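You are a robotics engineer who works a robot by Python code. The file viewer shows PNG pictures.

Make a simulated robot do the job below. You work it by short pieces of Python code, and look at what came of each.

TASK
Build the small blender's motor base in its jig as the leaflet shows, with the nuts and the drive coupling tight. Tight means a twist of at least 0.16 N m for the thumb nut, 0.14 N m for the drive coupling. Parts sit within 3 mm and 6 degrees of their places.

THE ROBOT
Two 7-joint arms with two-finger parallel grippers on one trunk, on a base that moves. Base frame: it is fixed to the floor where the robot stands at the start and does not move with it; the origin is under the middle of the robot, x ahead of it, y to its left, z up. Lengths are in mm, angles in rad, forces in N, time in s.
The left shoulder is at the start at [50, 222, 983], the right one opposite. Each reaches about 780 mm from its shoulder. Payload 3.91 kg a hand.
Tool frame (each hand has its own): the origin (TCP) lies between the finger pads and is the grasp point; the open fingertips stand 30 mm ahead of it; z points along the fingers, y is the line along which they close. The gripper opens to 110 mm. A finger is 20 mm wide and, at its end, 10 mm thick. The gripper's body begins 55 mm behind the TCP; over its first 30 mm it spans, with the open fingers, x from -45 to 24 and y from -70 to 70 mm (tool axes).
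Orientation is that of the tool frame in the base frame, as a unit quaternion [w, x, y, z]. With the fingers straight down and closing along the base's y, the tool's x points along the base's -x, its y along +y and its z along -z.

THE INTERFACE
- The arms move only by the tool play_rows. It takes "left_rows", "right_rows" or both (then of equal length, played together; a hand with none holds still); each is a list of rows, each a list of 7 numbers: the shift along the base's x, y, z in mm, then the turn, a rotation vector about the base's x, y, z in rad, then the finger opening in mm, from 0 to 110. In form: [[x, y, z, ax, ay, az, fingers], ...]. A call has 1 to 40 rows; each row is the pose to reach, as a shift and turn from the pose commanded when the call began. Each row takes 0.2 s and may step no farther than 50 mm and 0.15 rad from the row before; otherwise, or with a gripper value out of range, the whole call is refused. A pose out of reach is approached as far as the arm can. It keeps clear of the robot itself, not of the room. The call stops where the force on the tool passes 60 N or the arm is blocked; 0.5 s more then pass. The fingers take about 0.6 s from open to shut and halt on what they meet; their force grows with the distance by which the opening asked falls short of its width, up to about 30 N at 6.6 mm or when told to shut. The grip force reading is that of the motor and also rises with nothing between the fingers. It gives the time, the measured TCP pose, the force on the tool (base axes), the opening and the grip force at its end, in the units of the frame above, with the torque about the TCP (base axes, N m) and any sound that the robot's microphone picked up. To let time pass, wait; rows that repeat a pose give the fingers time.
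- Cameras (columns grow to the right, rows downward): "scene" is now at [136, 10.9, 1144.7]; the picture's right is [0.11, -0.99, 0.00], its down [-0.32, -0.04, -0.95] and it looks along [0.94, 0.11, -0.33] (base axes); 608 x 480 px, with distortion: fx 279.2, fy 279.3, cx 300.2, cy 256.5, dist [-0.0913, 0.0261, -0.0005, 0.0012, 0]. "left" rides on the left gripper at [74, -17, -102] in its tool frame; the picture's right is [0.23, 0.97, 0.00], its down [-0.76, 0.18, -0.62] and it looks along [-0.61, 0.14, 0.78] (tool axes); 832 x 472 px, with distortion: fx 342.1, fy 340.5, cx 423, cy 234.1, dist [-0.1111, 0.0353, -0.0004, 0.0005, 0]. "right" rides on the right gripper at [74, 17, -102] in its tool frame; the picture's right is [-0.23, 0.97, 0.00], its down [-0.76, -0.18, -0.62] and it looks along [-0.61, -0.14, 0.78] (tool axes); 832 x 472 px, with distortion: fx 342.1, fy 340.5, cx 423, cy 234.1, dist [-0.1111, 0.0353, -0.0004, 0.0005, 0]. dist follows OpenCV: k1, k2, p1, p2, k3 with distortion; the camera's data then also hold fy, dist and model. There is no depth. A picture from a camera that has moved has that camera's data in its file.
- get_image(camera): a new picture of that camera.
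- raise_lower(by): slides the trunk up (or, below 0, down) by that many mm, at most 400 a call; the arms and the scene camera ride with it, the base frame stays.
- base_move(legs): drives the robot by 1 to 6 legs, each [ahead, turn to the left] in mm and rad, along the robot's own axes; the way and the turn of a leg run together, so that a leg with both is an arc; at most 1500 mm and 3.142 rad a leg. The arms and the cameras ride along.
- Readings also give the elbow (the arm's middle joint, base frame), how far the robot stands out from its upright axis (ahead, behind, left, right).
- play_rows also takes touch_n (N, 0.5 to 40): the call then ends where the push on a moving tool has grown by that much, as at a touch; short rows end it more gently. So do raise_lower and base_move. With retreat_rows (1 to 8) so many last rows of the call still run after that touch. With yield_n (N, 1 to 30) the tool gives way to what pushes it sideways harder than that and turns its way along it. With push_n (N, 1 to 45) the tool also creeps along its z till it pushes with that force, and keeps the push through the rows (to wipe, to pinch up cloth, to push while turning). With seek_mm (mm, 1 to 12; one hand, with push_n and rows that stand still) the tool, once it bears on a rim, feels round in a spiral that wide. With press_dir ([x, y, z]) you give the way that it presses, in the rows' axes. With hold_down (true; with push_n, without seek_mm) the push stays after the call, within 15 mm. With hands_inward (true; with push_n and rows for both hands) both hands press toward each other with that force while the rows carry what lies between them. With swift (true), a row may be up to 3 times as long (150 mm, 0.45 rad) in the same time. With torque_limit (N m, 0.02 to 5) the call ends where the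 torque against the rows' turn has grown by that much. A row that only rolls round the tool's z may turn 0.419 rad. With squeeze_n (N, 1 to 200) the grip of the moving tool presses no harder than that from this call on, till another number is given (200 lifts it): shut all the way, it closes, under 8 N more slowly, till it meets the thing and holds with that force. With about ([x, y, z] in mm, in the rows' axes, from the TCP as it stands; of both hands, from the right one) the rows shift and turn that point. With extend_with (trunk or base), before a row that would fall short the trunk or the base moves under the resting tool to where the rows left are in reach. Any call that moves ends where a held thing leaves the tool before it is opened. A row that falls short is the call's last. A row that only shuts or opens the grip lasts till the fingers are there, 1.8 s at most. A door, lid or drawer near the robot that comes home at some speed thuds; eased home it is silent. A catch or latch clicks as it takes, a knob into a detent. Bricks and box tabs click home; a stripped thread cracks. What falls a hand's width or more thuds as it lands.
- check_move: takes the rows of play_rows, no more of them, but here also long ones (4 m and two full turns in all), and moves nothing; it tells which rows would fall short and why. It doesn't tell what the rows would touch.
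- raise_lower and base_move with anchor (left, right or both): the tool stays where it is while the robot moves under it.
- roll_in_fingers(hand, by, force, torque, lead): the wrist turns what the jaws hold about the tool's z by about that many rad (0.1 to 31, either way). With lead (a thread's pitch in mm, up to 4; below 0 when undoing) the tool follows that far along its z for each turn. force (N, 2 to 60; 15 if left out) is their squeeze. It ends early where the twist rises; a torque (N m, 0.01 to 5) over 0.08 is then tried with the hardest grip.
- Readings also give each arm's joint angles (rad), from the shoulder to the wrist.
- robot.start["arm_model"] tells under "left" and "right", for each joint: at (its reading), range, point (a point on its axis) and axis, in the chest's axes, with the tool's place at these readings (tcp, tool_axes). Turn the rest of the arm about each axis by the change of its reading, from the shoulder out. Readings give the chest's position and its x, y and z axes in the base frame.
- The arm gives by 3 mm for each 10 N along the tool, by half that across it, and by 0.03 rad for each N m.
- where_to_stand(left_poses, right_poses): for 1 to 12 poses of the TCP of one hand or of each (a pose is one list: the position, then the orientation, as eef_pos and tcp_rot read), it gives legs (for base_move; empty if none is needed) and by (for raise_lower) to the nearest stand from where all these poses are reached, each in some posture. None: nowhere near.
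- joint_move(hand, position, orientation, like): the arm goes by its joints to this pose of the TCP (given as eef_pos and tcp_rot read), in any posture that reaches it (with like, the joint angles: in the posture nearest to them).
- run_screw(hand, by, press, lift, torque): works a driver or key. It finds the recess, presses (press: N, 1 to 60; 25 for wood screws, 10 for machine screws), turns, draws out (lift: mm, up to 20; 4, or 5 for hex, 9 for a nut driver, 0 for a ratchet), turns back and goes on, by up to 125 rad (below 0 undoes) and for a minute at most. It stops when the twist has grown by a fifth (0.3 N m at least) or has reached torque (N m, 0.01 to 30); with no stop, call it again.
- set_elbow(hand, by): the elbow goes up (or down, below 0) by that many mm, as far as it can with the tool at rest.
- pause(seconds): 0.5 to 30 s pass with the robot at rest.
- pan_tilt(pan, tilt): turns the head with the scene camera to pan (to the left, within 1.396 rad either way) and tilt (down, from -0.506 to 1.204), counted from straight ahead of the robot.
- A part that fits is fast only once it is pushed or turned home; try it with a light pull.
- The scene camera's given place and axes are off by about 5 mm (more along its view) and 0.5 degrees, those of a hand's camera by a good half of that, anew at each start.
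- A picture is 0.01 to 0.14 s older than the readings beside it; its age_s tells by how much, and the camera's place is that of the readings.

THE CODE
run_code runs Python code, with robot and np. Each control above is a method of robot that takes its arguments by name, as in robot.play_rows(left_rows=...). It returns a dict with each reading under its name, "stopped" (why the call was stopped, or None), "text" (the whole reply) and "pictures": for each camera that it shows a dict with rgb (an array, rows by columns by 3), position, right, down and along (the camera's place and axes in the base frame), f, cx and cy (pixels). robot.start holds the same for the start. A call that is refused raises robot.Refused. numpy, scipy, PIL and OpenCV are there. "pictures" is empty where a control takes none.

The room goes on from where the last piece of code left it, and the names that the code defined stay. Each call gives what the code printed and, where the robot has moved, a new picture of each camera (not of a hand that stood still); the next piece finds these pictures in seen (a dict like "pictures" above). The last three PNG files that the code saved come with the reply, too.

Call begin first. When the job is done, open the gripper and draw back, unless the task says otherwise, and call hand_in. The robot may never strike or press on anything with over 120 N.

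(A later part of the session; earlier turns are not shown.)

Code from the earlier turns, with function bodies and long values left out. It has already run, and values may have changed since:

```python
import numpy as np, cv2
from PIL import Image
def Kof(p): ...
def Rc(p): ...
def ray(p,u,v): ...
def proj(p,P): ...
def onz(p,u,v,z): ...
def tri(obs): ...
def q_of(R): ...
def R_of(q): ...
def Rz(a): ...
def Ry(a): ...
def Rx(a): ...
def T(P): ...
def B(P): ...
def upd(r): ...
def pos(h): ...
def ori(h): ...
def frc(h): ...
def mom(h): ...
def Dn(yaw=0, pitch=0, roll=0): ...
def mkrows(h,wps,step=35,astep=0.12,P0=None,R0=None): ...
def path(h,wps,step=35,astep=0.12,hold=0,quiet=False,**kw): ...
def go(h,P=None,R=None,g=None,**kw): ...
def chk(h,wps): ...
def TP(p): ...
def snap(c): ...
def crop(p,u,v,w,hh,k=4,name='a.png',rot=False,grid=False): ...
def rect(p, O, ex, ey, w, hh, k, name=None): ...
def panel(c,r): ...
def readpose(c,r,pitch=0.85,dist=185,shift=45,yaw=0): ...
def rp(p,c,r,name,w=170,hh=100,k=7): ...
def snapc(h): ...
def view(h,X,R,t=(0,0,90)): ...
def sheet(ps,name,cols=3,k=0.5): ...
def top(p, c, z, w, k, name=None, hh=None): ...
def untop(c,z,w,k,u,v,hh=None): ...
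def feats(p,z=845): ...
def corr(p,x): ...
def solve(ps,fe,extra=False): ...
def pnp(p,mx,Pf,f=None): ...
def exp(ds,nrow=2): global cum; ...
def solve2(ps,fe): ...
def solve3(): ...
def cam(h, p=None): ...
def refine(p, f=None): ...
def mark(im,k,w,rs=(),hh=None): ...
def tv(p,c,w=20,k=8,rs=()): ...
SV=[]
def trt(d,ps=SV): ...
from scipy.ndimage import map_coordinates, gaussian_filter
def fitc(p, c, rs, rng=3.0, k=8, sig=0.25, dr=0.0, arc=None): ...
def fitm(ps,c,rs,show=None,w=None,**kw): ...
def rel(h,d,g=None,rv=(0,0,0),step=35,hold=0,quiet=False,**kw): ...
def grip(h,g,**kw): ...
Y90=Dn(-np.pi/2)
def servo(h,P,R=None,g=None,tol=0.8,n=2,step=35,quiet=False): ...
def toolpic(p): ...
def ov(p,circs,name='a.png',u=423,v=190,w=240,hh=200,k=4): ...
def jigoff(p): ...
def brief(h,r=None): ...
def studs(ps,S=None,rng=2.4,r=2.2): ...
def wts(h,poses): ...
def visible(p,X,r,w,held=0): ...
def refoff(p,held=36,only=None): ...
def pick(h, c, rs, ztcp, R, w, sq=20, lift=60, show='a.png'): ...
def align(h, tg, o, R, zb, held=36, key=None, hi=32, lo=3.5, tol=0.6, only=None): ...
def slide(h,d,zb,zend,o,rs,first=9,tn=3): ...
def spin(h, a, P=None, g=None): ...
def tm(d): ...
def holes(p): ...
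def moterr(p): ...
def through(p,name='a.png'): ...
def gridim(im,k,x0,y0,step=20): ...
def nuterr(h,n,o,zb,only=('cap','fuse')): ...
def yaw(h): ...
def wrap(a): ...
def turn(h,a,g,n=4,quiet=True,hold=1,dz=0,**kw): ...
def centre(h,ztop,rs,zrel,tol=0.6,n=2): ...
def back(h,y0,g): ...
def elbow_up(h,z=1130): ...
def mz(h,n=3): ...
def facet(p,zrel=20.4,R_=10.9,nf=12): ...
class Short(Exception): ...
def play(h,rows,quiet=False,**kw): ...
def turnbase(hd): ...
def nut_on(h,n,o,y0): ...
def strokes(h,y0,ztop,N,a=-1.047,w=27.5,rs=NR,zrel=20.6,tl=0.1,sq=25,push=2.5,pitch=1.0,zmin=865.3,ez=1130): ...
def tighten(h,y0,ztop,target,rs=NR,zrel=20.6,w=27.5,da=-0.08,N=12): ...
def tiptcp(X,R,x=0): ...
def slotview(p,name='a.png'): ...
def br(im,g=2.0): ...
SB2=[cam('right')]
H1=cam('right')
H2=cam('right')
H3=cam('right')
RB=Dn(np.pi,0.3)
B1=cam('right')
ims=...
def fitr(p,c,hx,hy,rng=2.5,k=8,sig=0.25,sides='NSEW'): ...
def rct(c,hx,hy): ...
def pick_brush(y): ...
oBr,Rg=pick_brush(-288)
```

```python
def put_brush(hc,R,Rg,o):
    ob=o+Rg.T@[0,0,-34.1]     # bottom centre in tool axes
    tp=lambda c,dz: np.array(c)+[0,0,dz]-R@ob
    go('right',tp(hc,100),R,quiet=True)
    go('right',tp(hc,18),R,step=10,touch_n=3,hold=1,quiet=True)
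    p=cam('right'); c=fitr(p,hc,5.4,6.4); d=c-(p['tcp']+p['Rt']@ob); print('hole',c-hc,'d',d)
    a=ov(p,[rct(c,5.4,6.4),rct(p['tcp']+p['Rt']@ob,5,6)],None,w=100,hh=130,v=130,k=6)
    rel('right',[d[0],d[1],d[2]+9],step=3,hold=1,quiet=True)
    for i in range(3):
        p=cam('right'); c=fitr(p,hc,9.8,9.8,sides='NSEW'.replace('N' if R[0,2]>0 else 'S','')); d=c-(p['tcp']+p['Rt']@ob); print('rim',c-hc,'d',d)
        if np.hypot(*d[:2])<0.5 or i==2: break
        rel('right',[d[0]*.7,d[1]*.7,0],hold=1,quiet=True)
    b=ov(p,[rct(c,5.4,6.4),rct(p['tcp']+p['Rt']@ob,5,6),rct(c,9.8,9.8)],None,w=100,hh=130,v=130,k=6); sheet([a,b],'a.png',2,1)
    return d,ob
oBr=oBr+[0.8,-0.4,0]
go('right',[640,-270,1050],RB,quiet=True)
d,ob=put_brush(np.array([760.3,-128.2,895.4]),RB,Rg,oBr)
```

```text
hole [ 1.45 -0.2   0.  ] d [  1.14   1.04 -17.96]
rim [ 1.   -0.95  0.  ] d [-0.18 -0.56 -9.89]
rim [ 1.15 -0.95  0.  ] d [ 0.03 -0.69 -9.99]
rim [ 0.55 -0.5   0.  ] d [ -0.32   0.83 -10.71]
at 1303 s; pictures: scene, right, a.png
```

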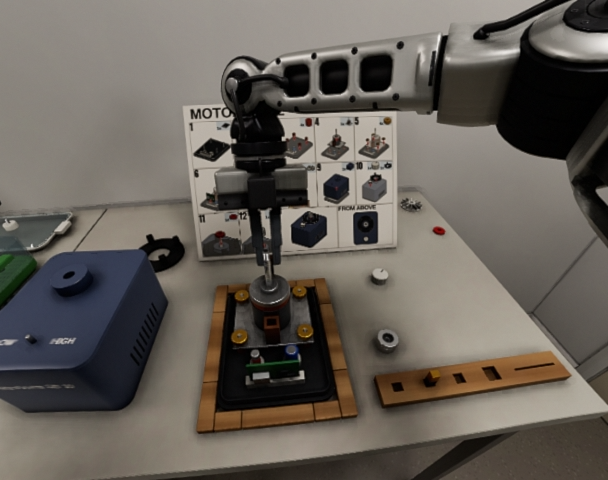

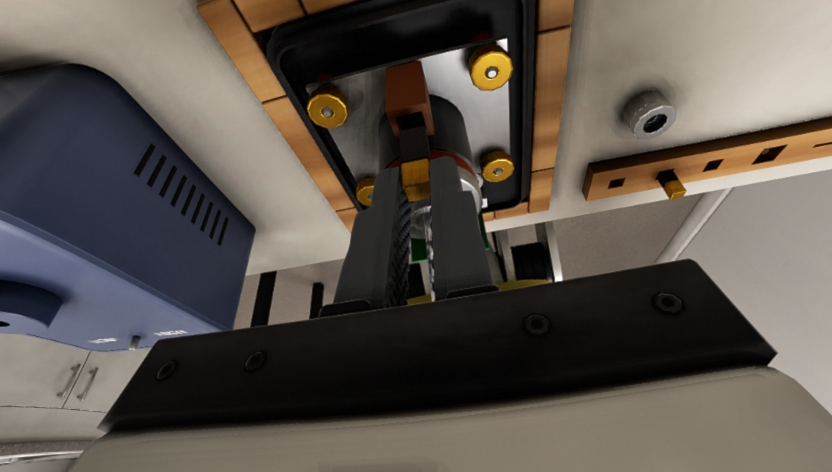

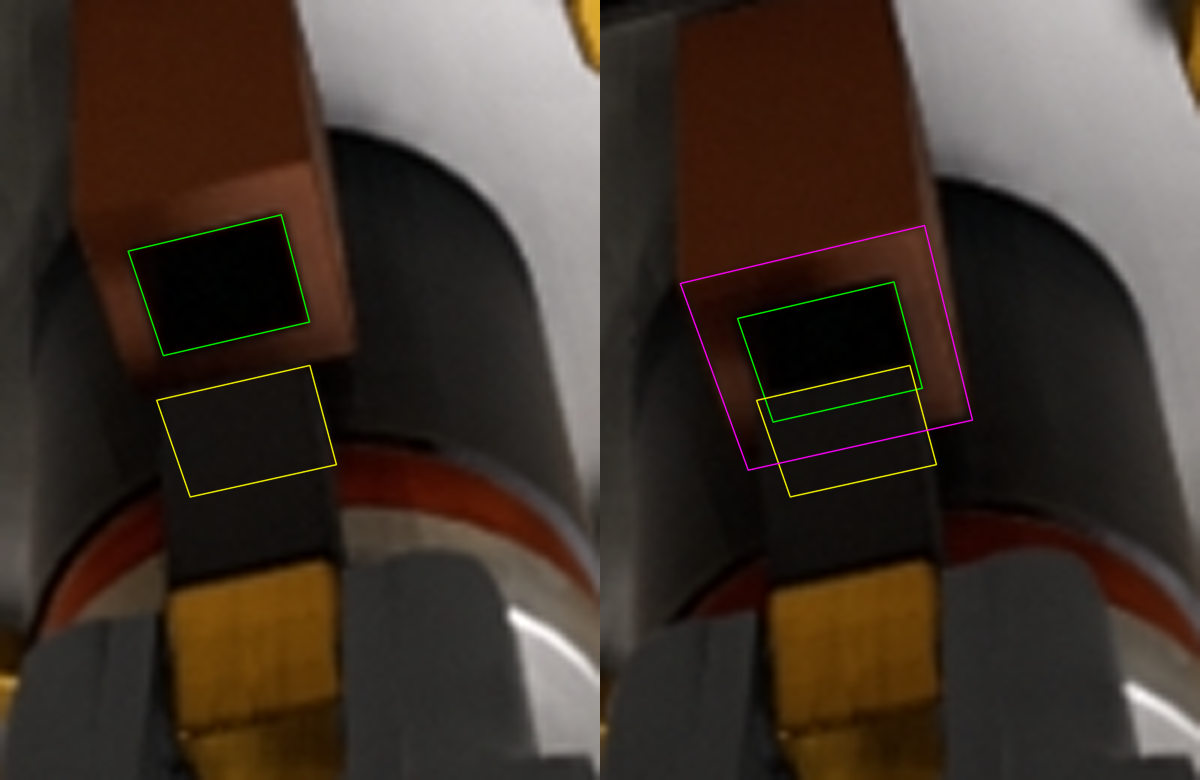

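```python
rel('right',[-0.3,0.7,-7],step=2,hold=1,quiet=True)
def brview(hc,ob,name='a.png'):
    p=cam('right'); W=p['tcp']+p['Rt']@ob; print('bottom',W,'above rim',W[2]-hc[2])
    im=gridim(br(top(p,W,hc[2],36,22)),22,-18,-18,5); Image.fromarray(im).save(name); return W
HB=np.array([760.3,-128.2,895.4]); W=brview(HB,ob)
```

```text
bottom [ 761.19 -128.02  898.08] above rim 2.680169172904357
at 1304 s; pictures: scene, right, a.png
```

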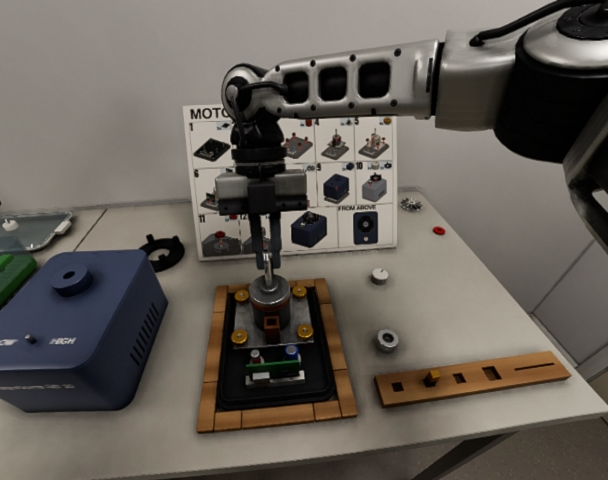

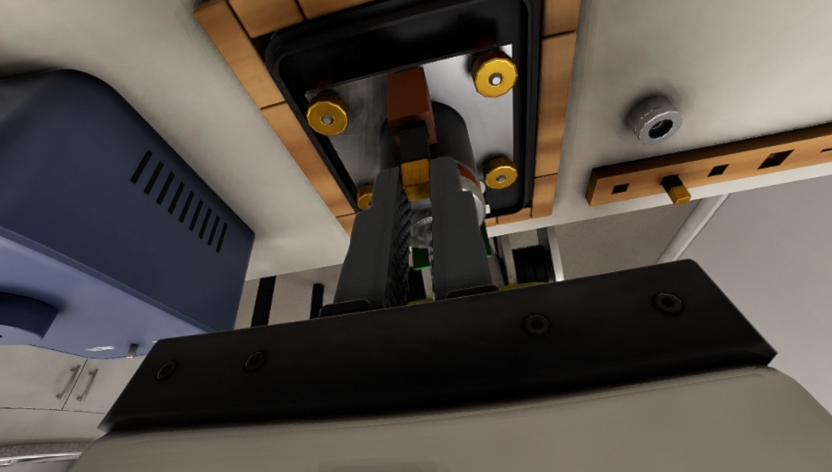

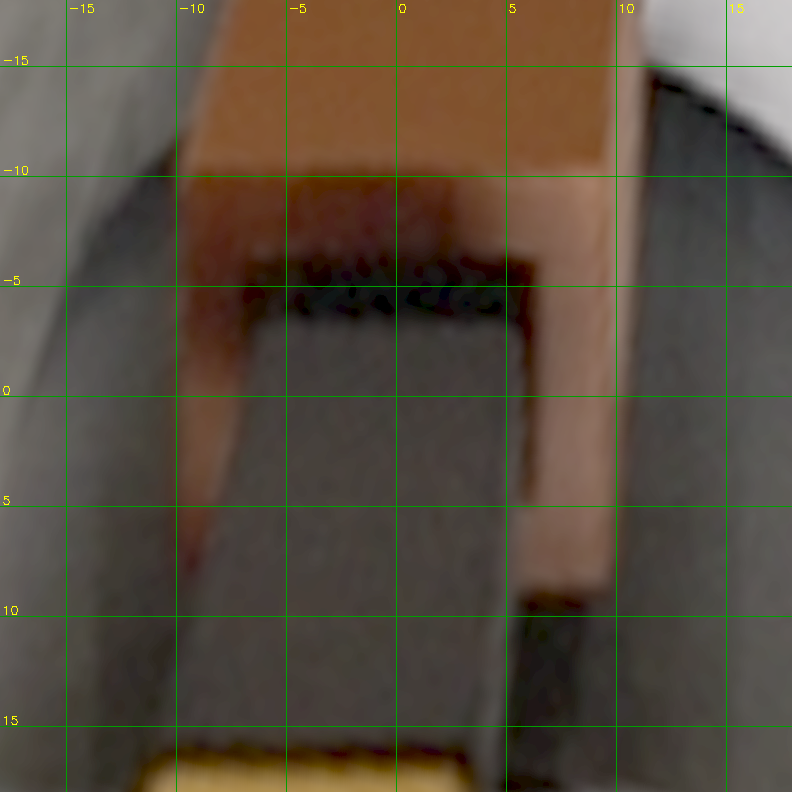

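```python
r=rel('right',[0,0,-30],step=1,touch_n=2.5)
W=brview(HB,ob)
```

```text
R t=1306 P [ 767.6 -129.8  950.1] z [-0.297, -0.007, -0.955] yaw -3.140 F [ 0.8 -0.1  1.6] M [ 0.01 -0.02 -0.01] open 10.8 gf 20.6 elb [ 660. -363. 1170.] | stop: stopped in row 8 (right hand): the force on the tool changed by as much as was asked | right roll: [2.269, -4.189]
bottom [ 760.94 -129.34  893.81] above rim -1.589703230991745
at 1306 s; pictures: scene, right, a.png
```

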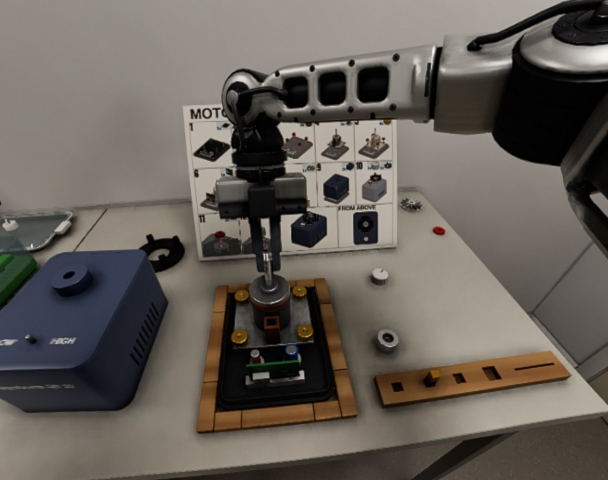

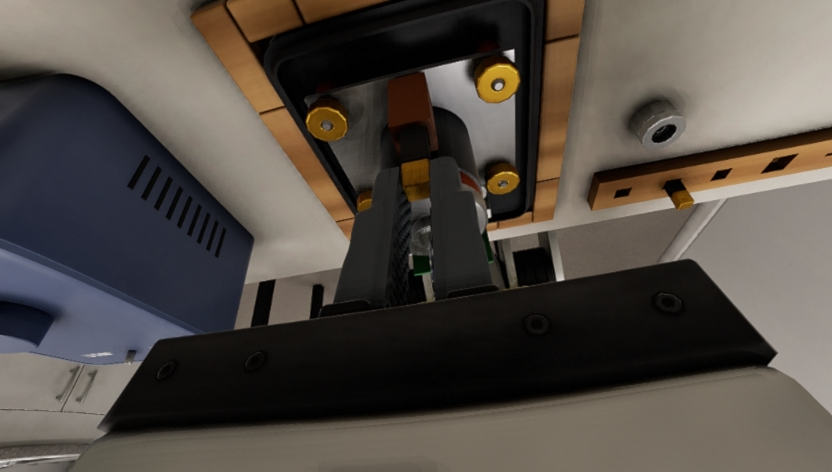

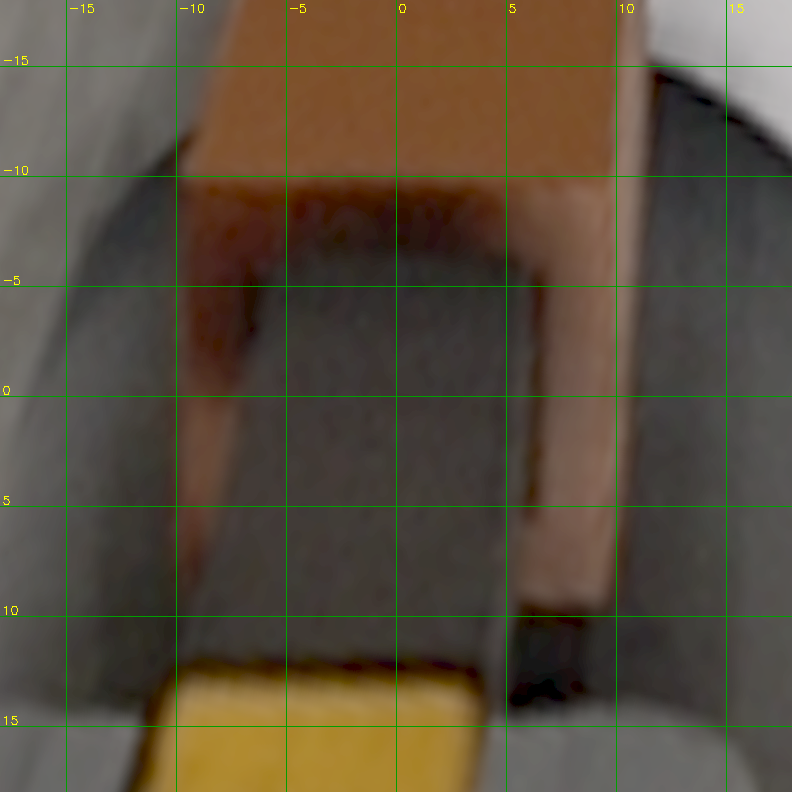

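```python
rel('right',[0,0,2.5],step=1.5,quiet=True); rel('right',[-1.6,0,0],step=0.8,hold=2,quiet=True)
W=brview(HB,ob,'b.png')
r=rel('right',[0,0,-28],step=1,touch_n=2.5)
W=brview(HB,ob)
```

```text
bottom [ 759.61 -128.29  895.19] above rim -0.21435590408259486
R t=1310 P [ 766.  -129.   944.8] z [-0.295, -0.003, -0.956] yaw -3.140 F [-0.1 -0.3  1.1] M [ 0.06 -0.01 -0.02] open 10.8 gf 19.9 elb [ 659. -366. 1166.] | stop: stopped in row 8 (right hand): the force on the tool changed by as much as was asked | right roll: [2.269, -4.189]
bottom [ 759.73 -128.84  889.87] above rim -5.534267743204964
at 1310 s; pictures: scene, right, b.png, a.png
```

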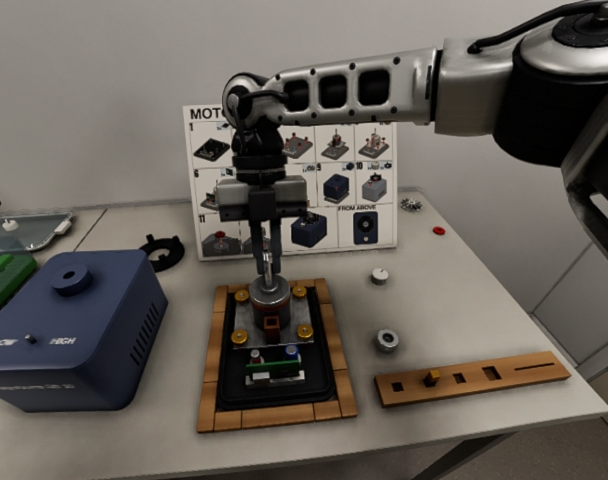

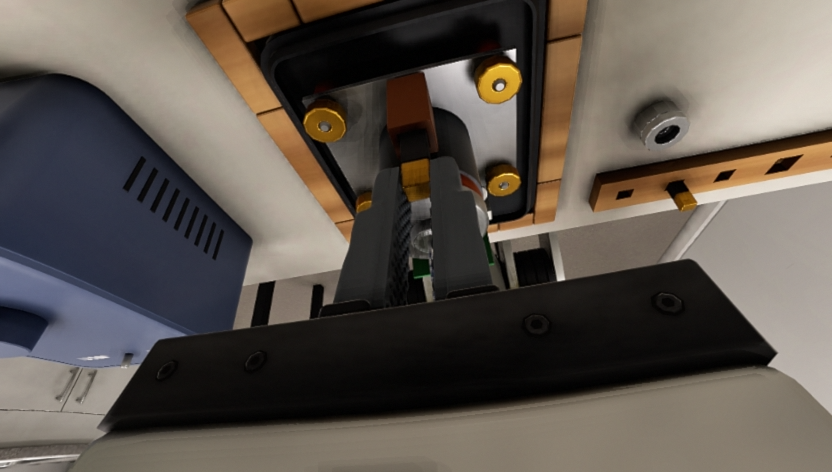

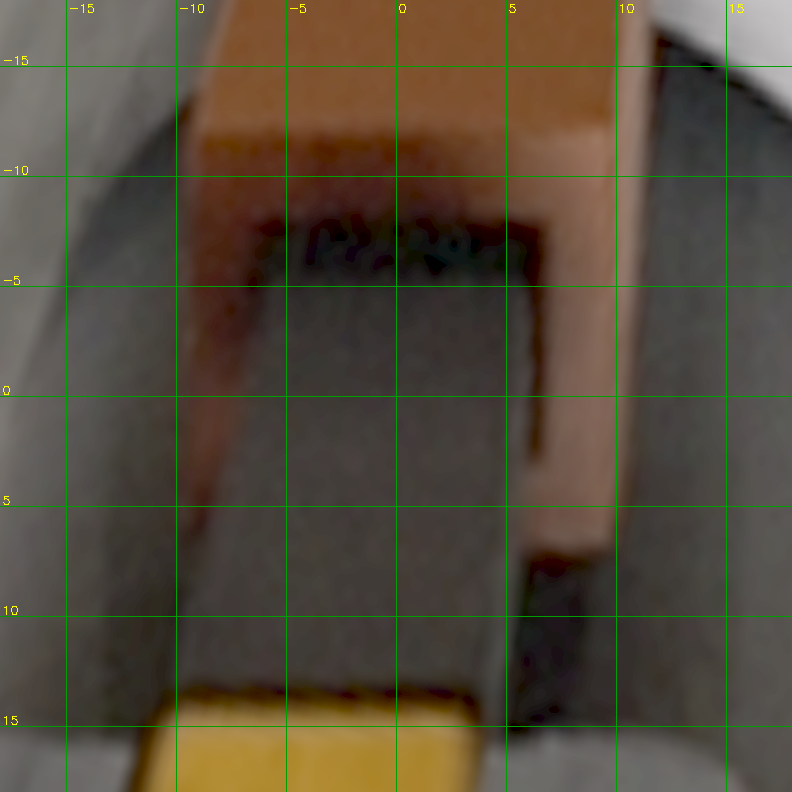

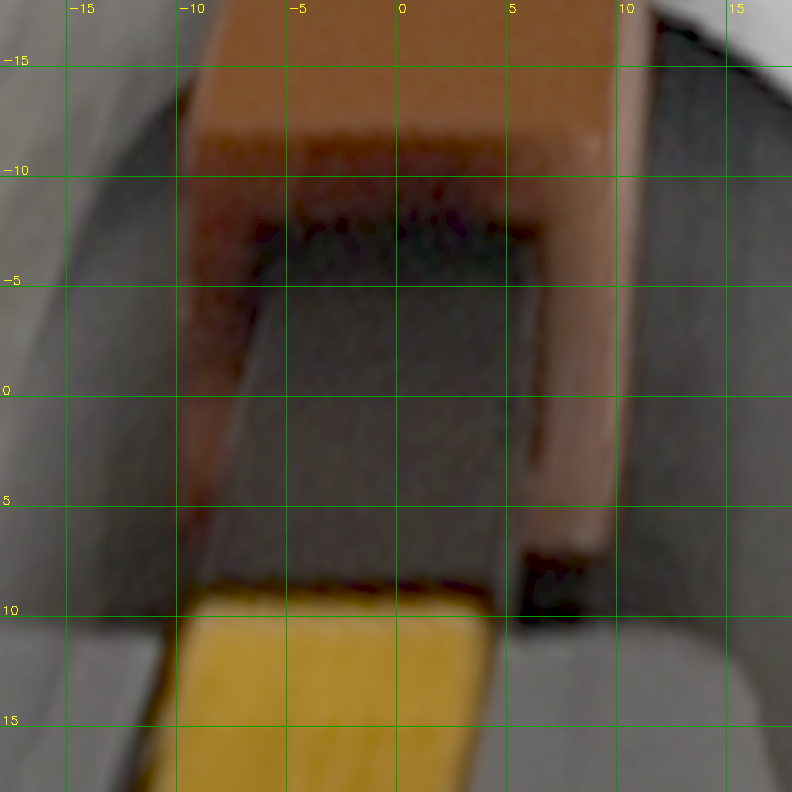

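```python
rel('right',[0,0,0.5],hold=1,quiet=True)
r=play('right',[[0,0,0,0,0,0,g] for g in(12,14,15,15,15)])
rel('right',[3,0,6],g=22,step=3,hold=2)
p=cam('right'); 
ov(p,[rct([761.3,-128.5,z],5,6) for z in(895.4,905,915)],'a.png',w=120,hh=130,v=150,k=6);
```

```text
R t=1312 P [ 763.7 -129.4  946.2] z [-0.295, -0.001, -0.956] yaw 3.137 F [ 0.4 -0.5 -0.1] M [0.03 0.01 0.03] open 15.3 gf 0.0 elb [ 661. -368. 1167.] | stop:  | right roll: [2.269, -4.189]
R t=1313 P [ 768.5 -129.2  953.3] z [-0.297, -0.003, -0.955] yaw 3.139 F [ 0.3 -0.1 -0.1] M [0.01 0.01 0.  ] open 22.0 gf 0.2 elb [ 657. -361. 1171.] | stop:  | right roll: [2.269, -4.189]
at 1313 s; pictures: scene, right, a.png
```

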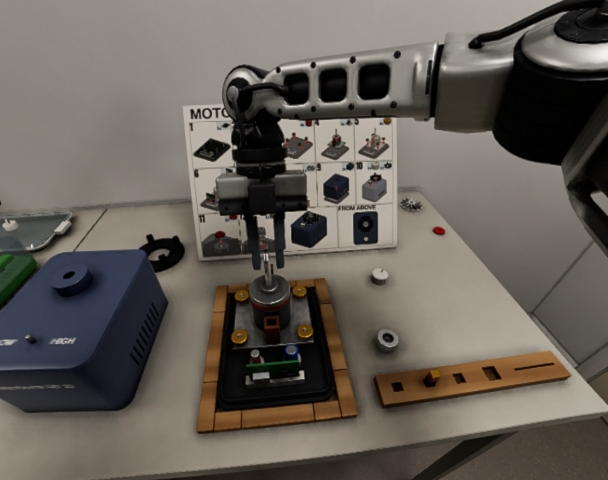

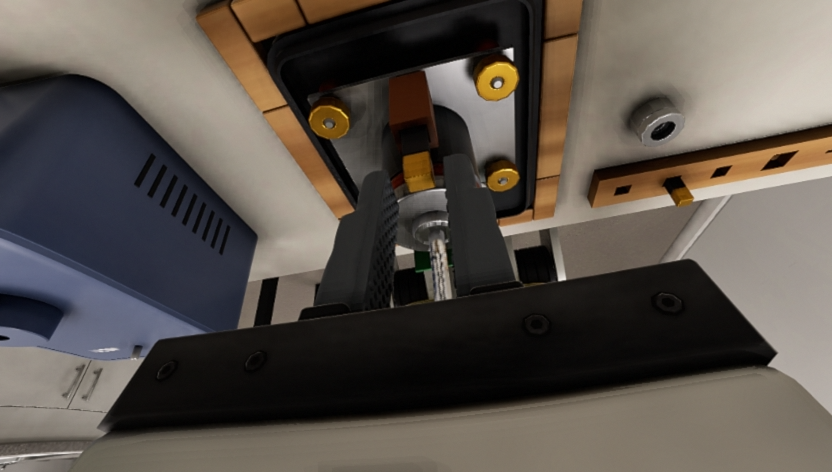

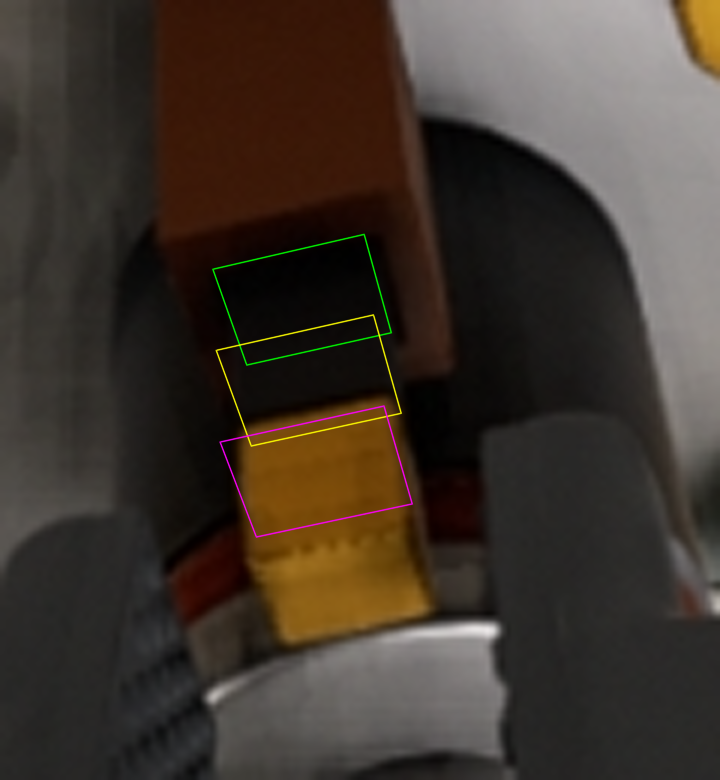

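```python
pa=p
rel('right',[10,0,40],step=10,quiet=True)
go('right',[790,-140,1035],Dn(-2.6,0.1),60,quiet=True)
go('right',[760,-140,1035],Y90,60,hold=2,quiet=True); pb=cam('right')
sheet([gridim(br(top(x,[760.3,-128.2],924,40,10),1.5),10,-20,-20,5) for x in (pa,pb)]+[gridim(br(rect(pb,[740.3,-122.2,930],[1,0,0],[0,0,-1],40,40,10),1.5),10,-20,0,5)],'a.png',3,1)
```

```text
at 1319 s; pictures: scene, right, a.png
```

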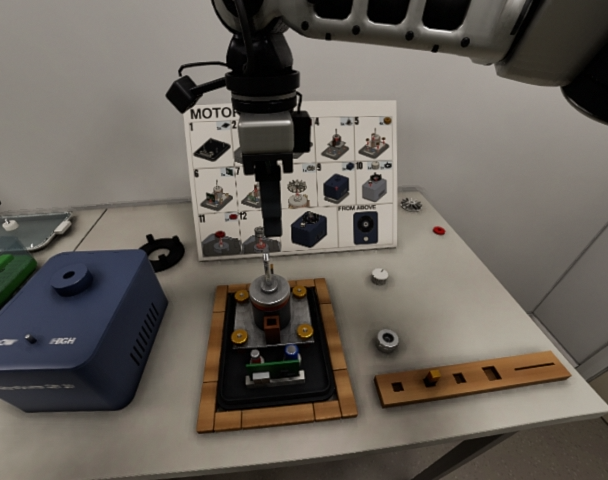

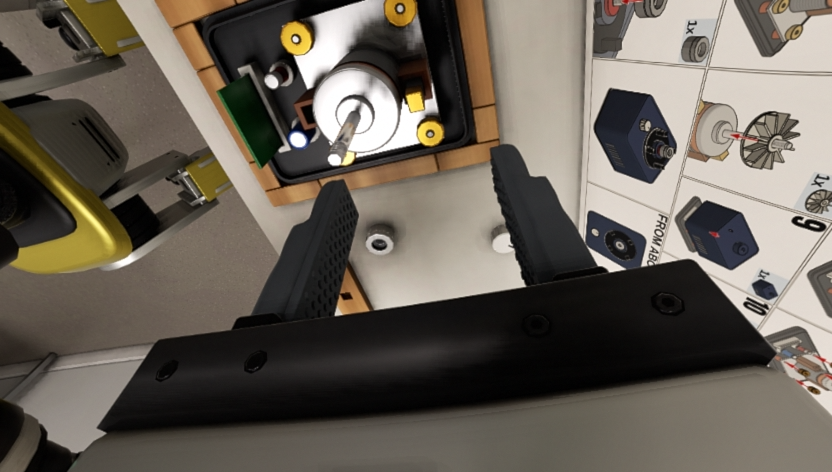

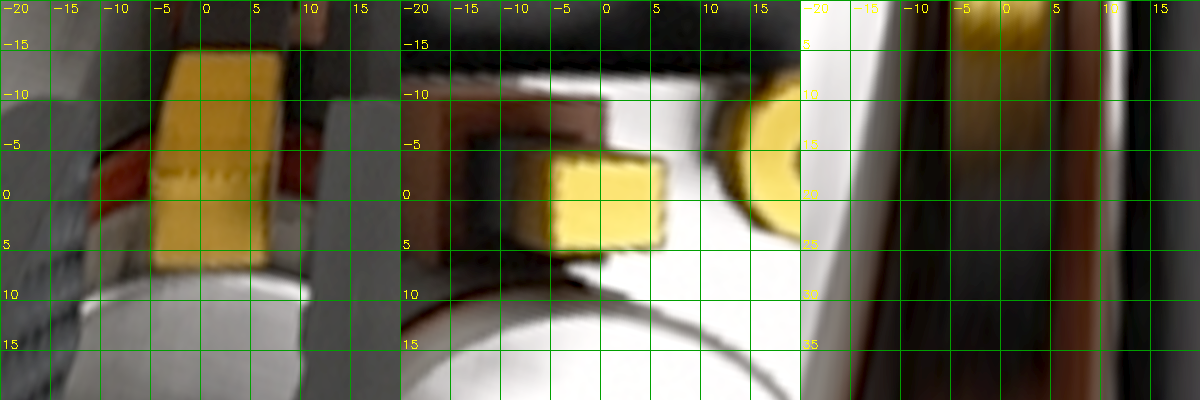

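```python
go('right',[790,-135,1035],Dn(-2.6,0.1),24,quiet=True)
c=np.array([760,-129,925.7]); tp=lambda c: tiptcp([c[0],c[1],c[2]-8],RB,-4)
p=servo('right',tp(c)+[5,0,25],RB,24,step=15,tol=1.2,n=1); c=fitr(p,c,4.9,5.9); print(c)
r=rel('right',tp(c)-p['tcp'],step=4,touch_n=2.5,hold=1)
p=cam('right'); c=fitr(p,c,4.9,5.9); d=tp(c)-p['tcp']-[0,0.4,0]; print(c,d)
if np.abs(d).max()>0.7: rel('right',d*.8,hold=1,quiet=True)
grip('right',0,squeeze_n=200); p=cam('right'); z0=p['tcp'][2]; a=ov(p,[],None,w=100,hh=130,v=160,k=6)
r=rel('right',[0,0,-22],step=1,touch_n=10)
p=cam('right'); print('went',p['tcp'][2]-z0); sheet([a,ov(p,[],None,w=100,hh=130,v=160,k=6)],'a.png',2,1)
```

```text
right at [ 776.94 -130.36  970.01] err [-0.74 -1.36 -0.17] rot [ 5. -2.  6.] it 1 stop None
[ 761.  -129.5  925.7]
R t=1325 P [ 772.9 -128.   945.2] z [-0.294, 0.002, -0.956] yaw -3.135 F [-0.1  1.1 -0.7] M [ 0.01 -0.01 -0.01] open 24.1 gf 0.1 elb [ 664. -360. 1161.] | stop:  | right roll: [2.269, -4.014]
[ 761.1  -128.95  925.7 ] [ 1.18 -1.18 -0.33]
R t=1326 P [ 774.1 -128.6  945.7] z [-0.294, 0.002, -0.956] yaw -3.135 F [ 0.6 -0.2  0.6] M [0.02 0.01 0.  ] open 10.9 gf 30.1 elb [ 661. -360. 1165.] | stop:  | right roll: [2.269, -4.014]
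R t=1330 P [ 774.  -128.9  932.1] z [-0.296, -0.0, -0.955] yaw -3.135 F [-2.3  0.1 -0.6] M [-0.02  0.11 -0.01] open 10.9 gf 30.5 elb [ 664. -358. 1158.] | stop: stopped in row 19 (right hand): the force on the tool changed by as much as was asked | right roll: [2.269, -4.014] ; heard: snap
went -14.081825501181584
at 1330 s; pictures: scene, right, a.png
```

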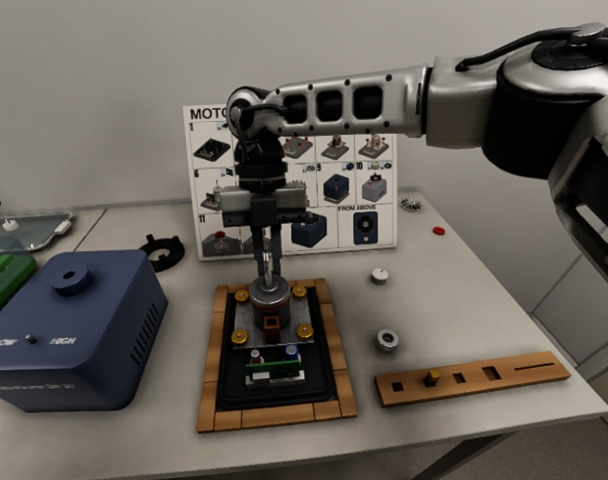

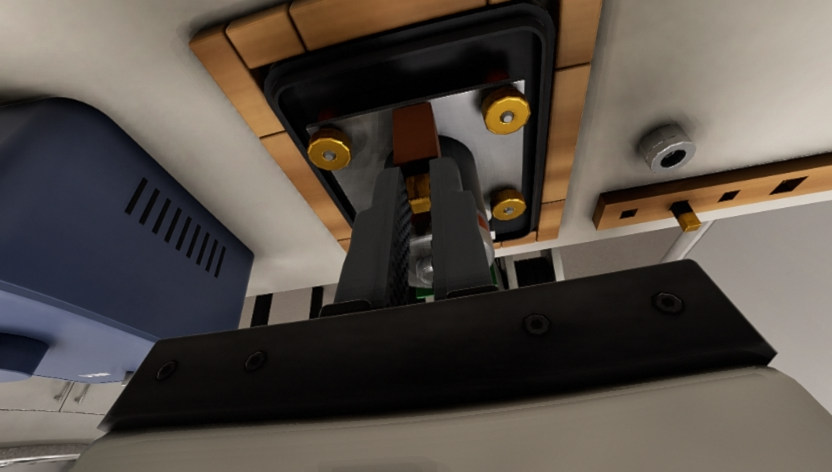

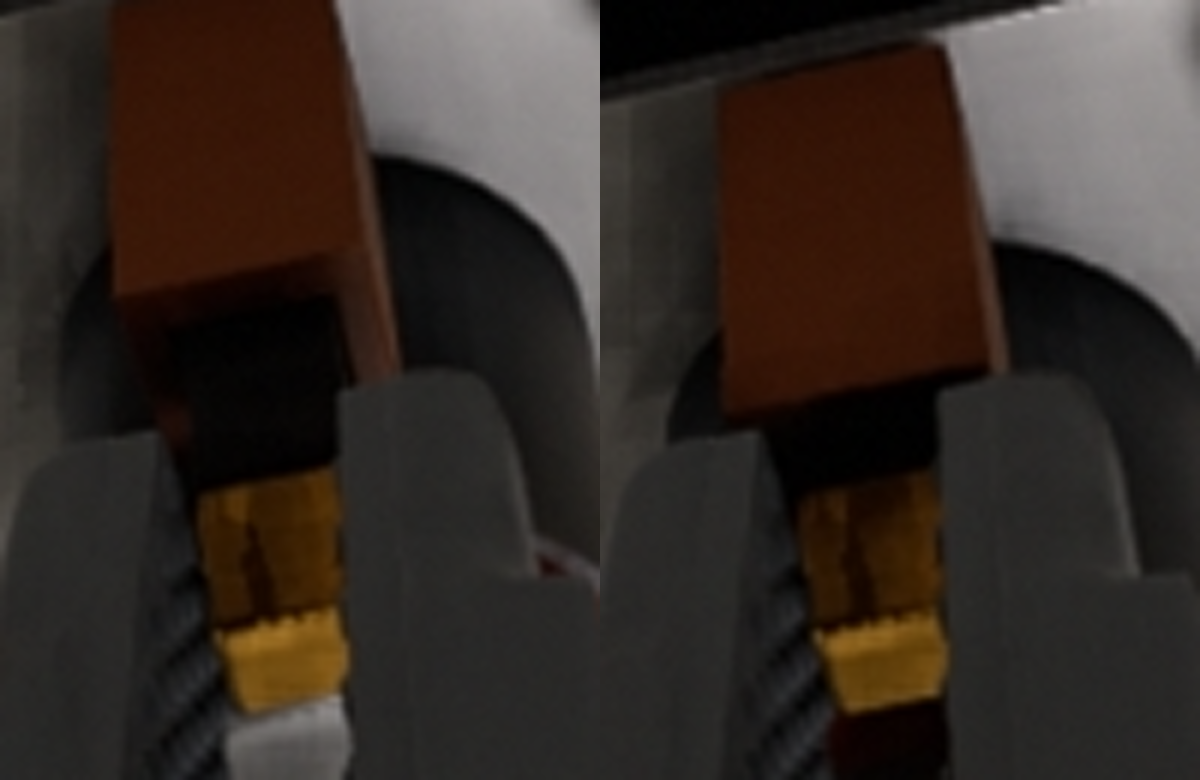

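```python
import inspect
brief('right')
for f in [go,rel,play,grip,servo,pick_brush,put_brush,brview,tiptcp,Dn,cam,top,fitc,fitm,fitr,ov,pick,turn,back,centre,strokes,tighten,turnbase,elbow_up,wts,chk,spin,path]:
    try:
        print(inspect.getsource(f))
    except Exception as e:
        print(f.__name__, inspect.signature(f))
```

```text
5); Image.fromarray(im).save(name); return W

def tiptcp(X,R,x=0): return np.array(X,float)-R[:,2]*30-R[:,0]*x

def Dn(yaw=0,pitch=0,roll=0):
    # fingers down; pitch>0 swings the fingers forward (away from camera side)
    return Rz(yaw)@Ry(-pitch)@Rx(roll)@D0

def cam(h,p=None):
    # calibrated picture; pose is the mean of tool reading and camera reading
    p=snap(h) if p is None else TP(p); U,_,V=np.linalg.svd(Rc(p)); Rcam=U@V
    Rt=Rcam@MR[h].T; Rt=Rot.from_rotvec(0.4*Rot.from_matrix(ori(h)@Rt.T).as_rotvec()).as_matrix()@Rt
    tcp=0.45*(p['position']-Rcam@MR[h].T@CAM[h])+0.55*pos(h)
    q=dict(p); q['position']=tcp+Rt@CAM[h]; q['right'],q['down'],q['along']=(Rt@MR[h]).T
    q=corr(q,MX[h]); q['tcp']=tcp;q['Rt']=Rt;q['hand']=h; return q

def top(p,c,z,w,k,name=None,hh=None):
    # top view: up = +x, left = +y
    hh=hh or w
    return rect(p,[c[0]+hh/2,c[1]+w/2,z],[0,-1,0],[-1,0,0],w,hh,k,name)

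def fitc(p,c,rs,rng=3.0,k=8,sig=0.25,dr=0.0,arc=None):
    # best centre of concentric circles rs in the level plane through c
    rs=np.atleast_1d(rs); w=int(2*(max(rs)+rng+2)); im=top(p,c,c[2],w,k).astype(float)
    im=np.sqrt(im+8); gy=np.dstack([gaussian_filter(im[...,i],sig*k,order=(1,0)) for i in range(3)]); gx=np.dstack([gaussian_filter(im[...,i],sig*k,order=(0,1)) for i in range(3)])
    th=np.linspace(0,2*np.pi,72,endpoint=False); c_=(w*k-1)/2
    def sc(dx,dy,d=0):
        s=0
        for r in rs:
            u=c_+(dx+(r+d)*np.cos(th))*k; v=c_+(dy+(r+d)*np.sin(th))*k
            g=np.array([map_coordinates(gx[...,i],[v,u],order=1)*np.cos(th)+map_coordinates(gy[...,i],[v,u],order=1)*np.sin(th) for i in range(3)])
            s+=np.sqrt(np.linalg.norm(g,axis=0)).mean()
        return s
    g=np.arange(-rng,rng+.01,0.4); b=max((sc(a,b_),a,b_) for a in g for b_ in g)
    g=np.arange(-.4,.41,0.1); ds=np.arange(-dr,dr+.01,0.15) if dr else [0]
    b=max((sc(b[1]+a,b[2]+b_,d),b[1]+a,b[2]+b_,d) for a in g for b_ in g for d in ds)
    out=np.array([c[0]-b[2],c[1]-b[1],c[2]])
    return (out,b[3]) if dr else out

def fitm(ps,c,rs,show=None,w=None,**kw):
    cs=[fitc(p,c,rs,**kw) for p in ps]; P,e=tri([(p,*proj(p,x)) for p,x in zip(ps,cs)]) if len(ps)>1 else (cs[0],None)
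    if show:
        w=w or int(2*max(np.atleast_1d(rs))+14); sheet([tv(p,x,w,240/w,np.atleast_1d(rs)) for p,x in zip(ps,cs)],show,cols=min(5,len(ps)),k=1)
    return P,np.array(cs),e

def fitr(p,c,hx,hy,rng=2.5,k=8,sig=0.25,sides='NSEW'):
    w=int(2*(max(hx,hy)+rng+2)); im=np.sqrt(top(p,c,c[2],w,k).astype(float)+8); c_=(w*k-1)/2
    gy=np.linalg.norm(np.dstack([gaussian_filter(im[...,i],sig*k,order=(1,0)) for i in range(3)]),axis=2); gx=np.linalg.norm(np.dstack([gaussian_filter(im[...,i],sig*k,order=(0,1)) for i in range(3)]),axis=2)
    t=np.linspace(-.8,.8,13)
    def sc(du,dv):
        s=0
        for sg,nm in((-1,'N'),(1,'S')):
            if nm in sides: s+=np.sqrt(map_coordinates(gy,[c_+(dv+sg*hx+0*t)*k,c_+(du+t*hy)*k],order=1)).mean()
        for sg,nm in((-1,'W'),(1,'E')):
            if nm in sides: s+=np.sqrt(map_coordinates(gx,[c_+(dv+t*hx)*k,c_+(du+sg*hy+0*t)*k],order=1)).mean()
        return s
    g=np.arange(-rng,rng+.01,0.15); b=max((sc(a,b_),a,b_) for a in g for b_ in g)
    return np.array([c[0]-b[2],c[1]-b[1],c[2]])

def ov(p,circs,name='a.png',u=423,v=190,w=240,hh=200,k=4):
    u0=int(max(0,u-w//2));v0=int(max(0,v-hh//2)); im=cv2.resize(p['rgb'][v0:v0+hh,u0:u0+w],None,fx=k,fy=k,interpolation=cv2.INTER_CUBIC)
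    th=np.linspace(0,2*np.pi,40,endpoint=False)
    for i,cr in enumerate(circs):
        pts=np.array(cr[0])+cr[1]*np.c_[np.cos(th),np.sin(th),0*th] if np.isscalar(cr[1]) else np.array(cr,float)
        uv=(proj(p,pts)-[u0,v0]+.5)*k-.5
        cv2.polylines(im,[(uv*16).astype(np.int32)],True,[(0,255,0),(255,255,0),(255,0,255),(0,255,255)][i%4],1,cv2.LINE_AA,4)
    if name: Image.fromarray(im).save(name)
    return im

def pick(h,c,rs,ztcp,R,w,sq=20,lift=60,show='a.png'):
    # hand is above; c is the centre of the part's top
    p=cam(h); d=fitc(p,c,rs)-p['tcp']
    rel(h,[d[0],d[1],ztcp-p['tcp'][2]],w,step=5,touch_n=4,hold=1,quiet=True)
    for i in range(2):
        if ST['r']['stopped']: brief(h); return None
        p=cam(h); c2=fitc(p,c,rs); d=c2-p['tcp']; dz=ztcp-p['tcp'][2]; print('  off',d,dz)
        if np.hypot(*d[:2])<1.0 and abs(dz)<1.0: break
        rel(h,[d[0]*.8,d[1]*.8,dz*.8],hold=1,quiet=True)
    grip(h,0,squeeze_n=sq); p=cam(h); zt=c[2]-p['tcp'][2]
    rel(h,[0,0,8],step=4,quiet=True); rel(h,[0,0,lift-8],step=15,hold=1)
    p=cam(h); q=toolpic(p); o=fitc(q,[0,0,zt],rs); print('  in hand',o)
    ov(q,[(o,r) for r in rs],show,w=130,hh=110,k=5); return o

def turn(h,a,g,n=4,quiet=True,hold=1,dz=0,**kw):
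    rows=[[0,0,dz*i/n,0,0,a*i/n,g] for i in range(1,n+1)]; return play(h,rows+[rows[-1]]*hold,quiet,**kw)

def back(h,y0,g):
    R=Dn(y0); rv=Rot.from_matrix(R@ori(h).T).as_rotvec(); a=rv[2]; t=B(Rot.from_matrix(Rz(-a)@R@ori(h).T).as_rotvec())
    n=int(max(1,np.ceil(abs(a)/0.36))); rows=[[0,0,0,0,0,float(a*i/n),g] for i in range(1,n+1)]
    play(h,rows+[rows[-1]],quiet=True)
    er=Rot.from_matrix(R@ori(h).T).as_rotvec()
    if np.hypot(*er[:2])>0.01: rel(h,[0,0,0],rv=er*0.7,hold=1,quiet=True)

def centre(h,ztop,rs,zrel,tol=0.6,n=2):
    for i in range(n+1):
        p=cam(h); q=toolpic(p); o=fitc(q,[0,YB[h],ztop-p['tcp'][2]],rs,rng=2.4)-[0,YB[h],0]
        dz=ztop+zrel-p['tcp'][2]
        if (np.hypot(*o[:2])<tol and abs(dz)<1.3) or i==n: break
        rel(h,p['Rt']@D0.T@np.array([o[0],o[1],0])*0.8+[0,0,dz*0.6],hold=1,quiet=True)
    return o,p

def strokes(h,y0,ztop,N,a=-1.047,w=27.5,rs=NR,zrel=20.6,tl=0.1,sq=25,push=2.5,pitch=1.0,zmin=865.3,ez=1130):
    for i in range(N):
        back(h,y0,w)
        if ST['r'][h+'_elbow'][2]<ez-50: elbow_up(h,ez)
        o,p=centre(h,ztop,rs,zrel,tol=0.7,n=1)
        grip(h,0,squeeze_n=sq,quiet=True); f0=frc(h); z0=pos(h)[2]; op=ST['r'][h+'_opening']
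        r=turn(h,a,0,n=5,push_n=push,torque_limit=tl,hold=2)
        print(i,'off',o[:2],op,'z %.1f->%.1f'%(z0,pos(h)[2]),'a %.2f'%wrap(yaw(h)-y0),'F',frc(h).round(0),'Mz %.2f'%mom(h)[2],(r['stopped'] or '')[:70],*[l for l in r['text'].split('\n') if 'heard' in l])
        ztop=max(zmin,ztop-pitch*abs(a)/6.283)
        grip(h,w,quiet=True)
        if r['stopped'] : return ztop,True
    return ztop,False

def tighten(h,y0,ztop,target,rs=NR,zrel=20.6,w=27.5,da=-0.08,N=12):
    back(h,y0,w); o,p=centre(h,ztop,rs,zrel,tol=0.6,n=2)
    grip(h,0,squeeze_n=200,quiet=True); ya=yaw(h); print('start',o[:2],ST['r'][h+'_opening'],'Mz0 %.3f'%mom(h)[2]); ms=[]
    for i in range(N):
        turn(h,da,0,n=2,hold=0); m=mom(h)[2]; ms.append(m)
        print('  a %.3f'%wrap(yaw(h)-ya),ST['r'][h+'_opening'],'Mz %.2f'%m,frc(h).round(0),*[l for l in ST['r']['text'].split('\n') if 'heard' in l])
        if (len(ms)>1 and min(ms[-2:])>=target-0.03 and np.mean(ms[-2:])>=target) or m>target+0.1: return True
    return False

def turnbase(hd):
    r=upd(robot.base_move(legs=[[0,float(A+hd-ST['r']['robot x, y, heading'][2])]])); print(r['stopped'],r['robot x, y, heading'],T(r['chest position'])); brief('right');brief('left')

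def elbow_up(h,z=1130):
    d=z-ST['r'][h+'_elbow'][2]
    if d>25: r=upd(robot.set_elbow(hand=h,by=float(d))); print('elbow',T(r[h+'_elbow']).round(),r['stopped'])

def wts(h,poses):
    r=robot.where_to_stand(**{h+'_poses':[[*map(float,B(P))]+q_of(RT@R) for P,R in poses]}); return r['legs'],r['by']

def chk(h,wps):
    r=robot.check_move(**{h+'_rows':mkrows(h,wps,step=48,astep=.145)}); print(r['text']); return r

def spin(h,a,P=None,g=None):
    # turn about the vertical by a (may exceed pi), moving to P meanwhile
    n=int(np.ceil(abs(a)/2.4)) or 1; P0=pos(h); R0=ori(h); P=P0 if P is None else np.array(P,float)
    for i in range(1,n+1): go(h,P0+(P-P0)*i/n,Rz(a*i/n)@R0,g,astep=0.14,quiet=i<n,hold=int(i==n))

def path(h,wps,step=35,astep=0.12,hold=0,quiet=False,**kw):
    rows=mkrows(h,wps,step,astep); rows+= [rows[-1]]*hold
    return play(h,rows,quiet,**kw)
at 1330 s; pictures: none, as the robot has not moved
```

```python
brief('right')
```

```text
R t=1330 P [ 774.  -128.9  932.1] z [-0.296, -0.0, -0.955] yaw -3.135 F [-2.3  0.1 -0.6] M [-0.02  0.11 -0.01] open 10.9 gf 30.5 elb [ 664. -358. 1158.] | stop: stopped in row 19 (right hand): the force on the tool changed by as much as was asked | right roll: [2.269, -4.014] ; heard: snap
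at 1330 s; pictures: none, as the robot has not moved
```

```python
grip('right',24)
rel('right',[4,0,20],step=7,quiet=True); rel('right',[10,0,80],step=25,hold=1)
p=cam('right'); ov(p,[rct([760.3,-128.2,911.6],5,6)],'a.png',w=260,hh=220,v=200,k=3)
def pick_brush(y,xo=-4):
    c=np.array([602.9,y,858.5]); tp=lambda c: tiptcp([c[0],c[1],850.5],RB,xo)
    p=servo('right',tp(c)+[0,0,22],RB,24,step=10,tol=1.2,n=1); c=fitr(p,c,4.9,5.9); print(c)
    r=rel('right',tp(c)-p['tcp'],step=4,touch_n=2.5,hold=1,quiet=True)
    for i in range(3):
        p=cam('right'); c=fitr(p,c,4.9,5.9); d=tp(c)-p['tcp']-[0,0.5,0]*np.array([0,1,0]); print('  off',d,r['stopped'])
        if np.abs(d).max()<0.8 or i==2: break
        rel('right',d*.8,hold=1,quiet=True)
    ov(p,[rct(c,5,6)],'a.png',w=160,hh=130,v=160,k=6)
    return c
```

```text
R t=1331 P [ 775.1 -130.3  930.7] z [-0.296, -0.0, -0.955] yaw -3.135 F [-0.   0.4  0. ] M [ 0.05 -0.    0.04] open 23.9 gf 0.0 elb [ 665. -363. 1155.] | stop:  | right roll: [2.269, -4.014]
R t=1333 P [ 787.2 -129.4 1030.9] z [-0.296, -0.0, -0.955] yaw -3.135 F [-0.  -0.1 -0.4] M [-0.01 -0.01 -0.01] open 23.9 gf 0.1 elb [ 651. -344. 1194.] | stop:  | right roll: [2.269, -4.014]
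at 1333 s; pictures: scene, right, a.png
```

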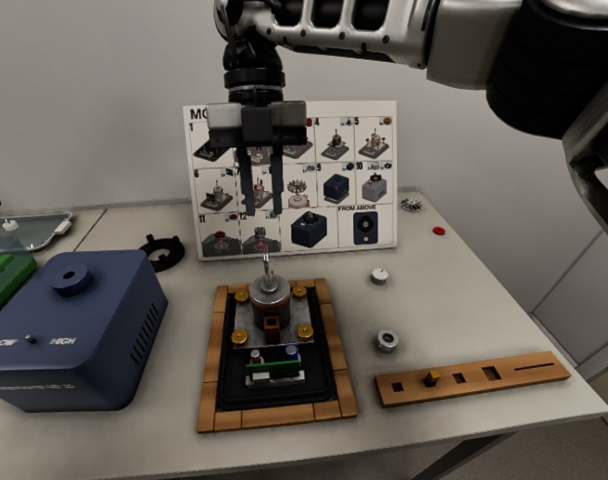

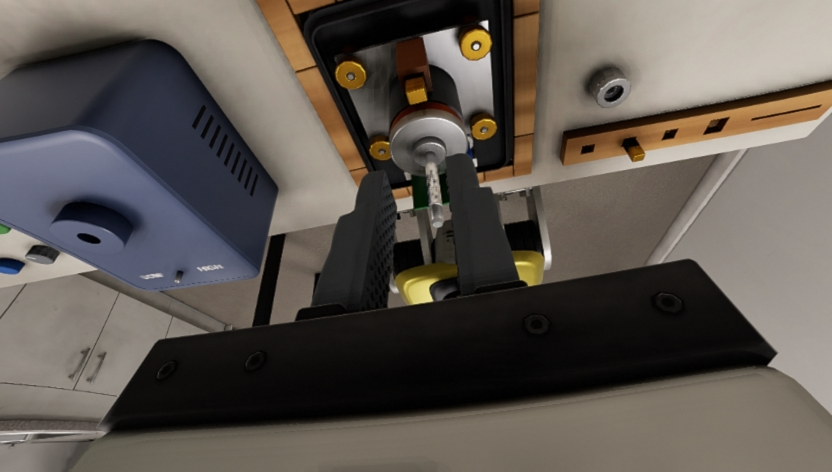

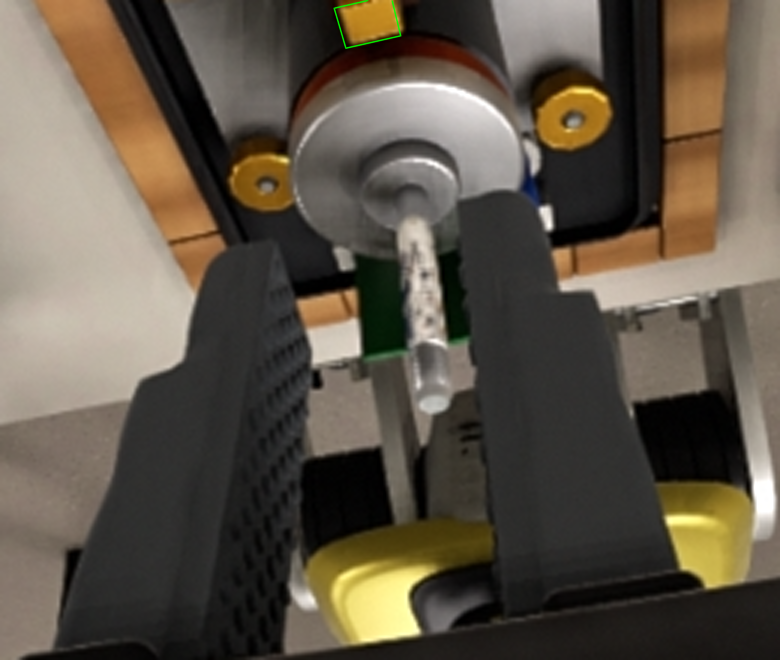

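```python
go('right',[700,-300,1020],RB,24,quiet=True)
go('right',tiptcp([602.9,-333,850.5],RB,-4)+[0,0,60],RB,24,quiet=True)
c=pick_brush(-333); brief('right')
```

```text
right at [ 614.48 -334.05  901.15] err [-1.11 -1.05  1.17] rot [1. 3. 0.] it 1 stop None
[ 601.05 -333.2   858.5 ]
  off [ 0.14 -0.71  1.31] None
  off [ 0.02 -0.19 -0.39] None
R t=1340 P [ 614.6 -333.7  878.5] z [-0.298, 0.001, -0.955] yaw 3.140 F [0.2 0.2 0.9] M [-0.03 -0.    0.01] open 23.9 gf 0.0 elb [ 553. -583. 1138.] | stop:  | right roll: [1.92, -4.189]
at 1340 s; pictures: scene, right, a.png
```

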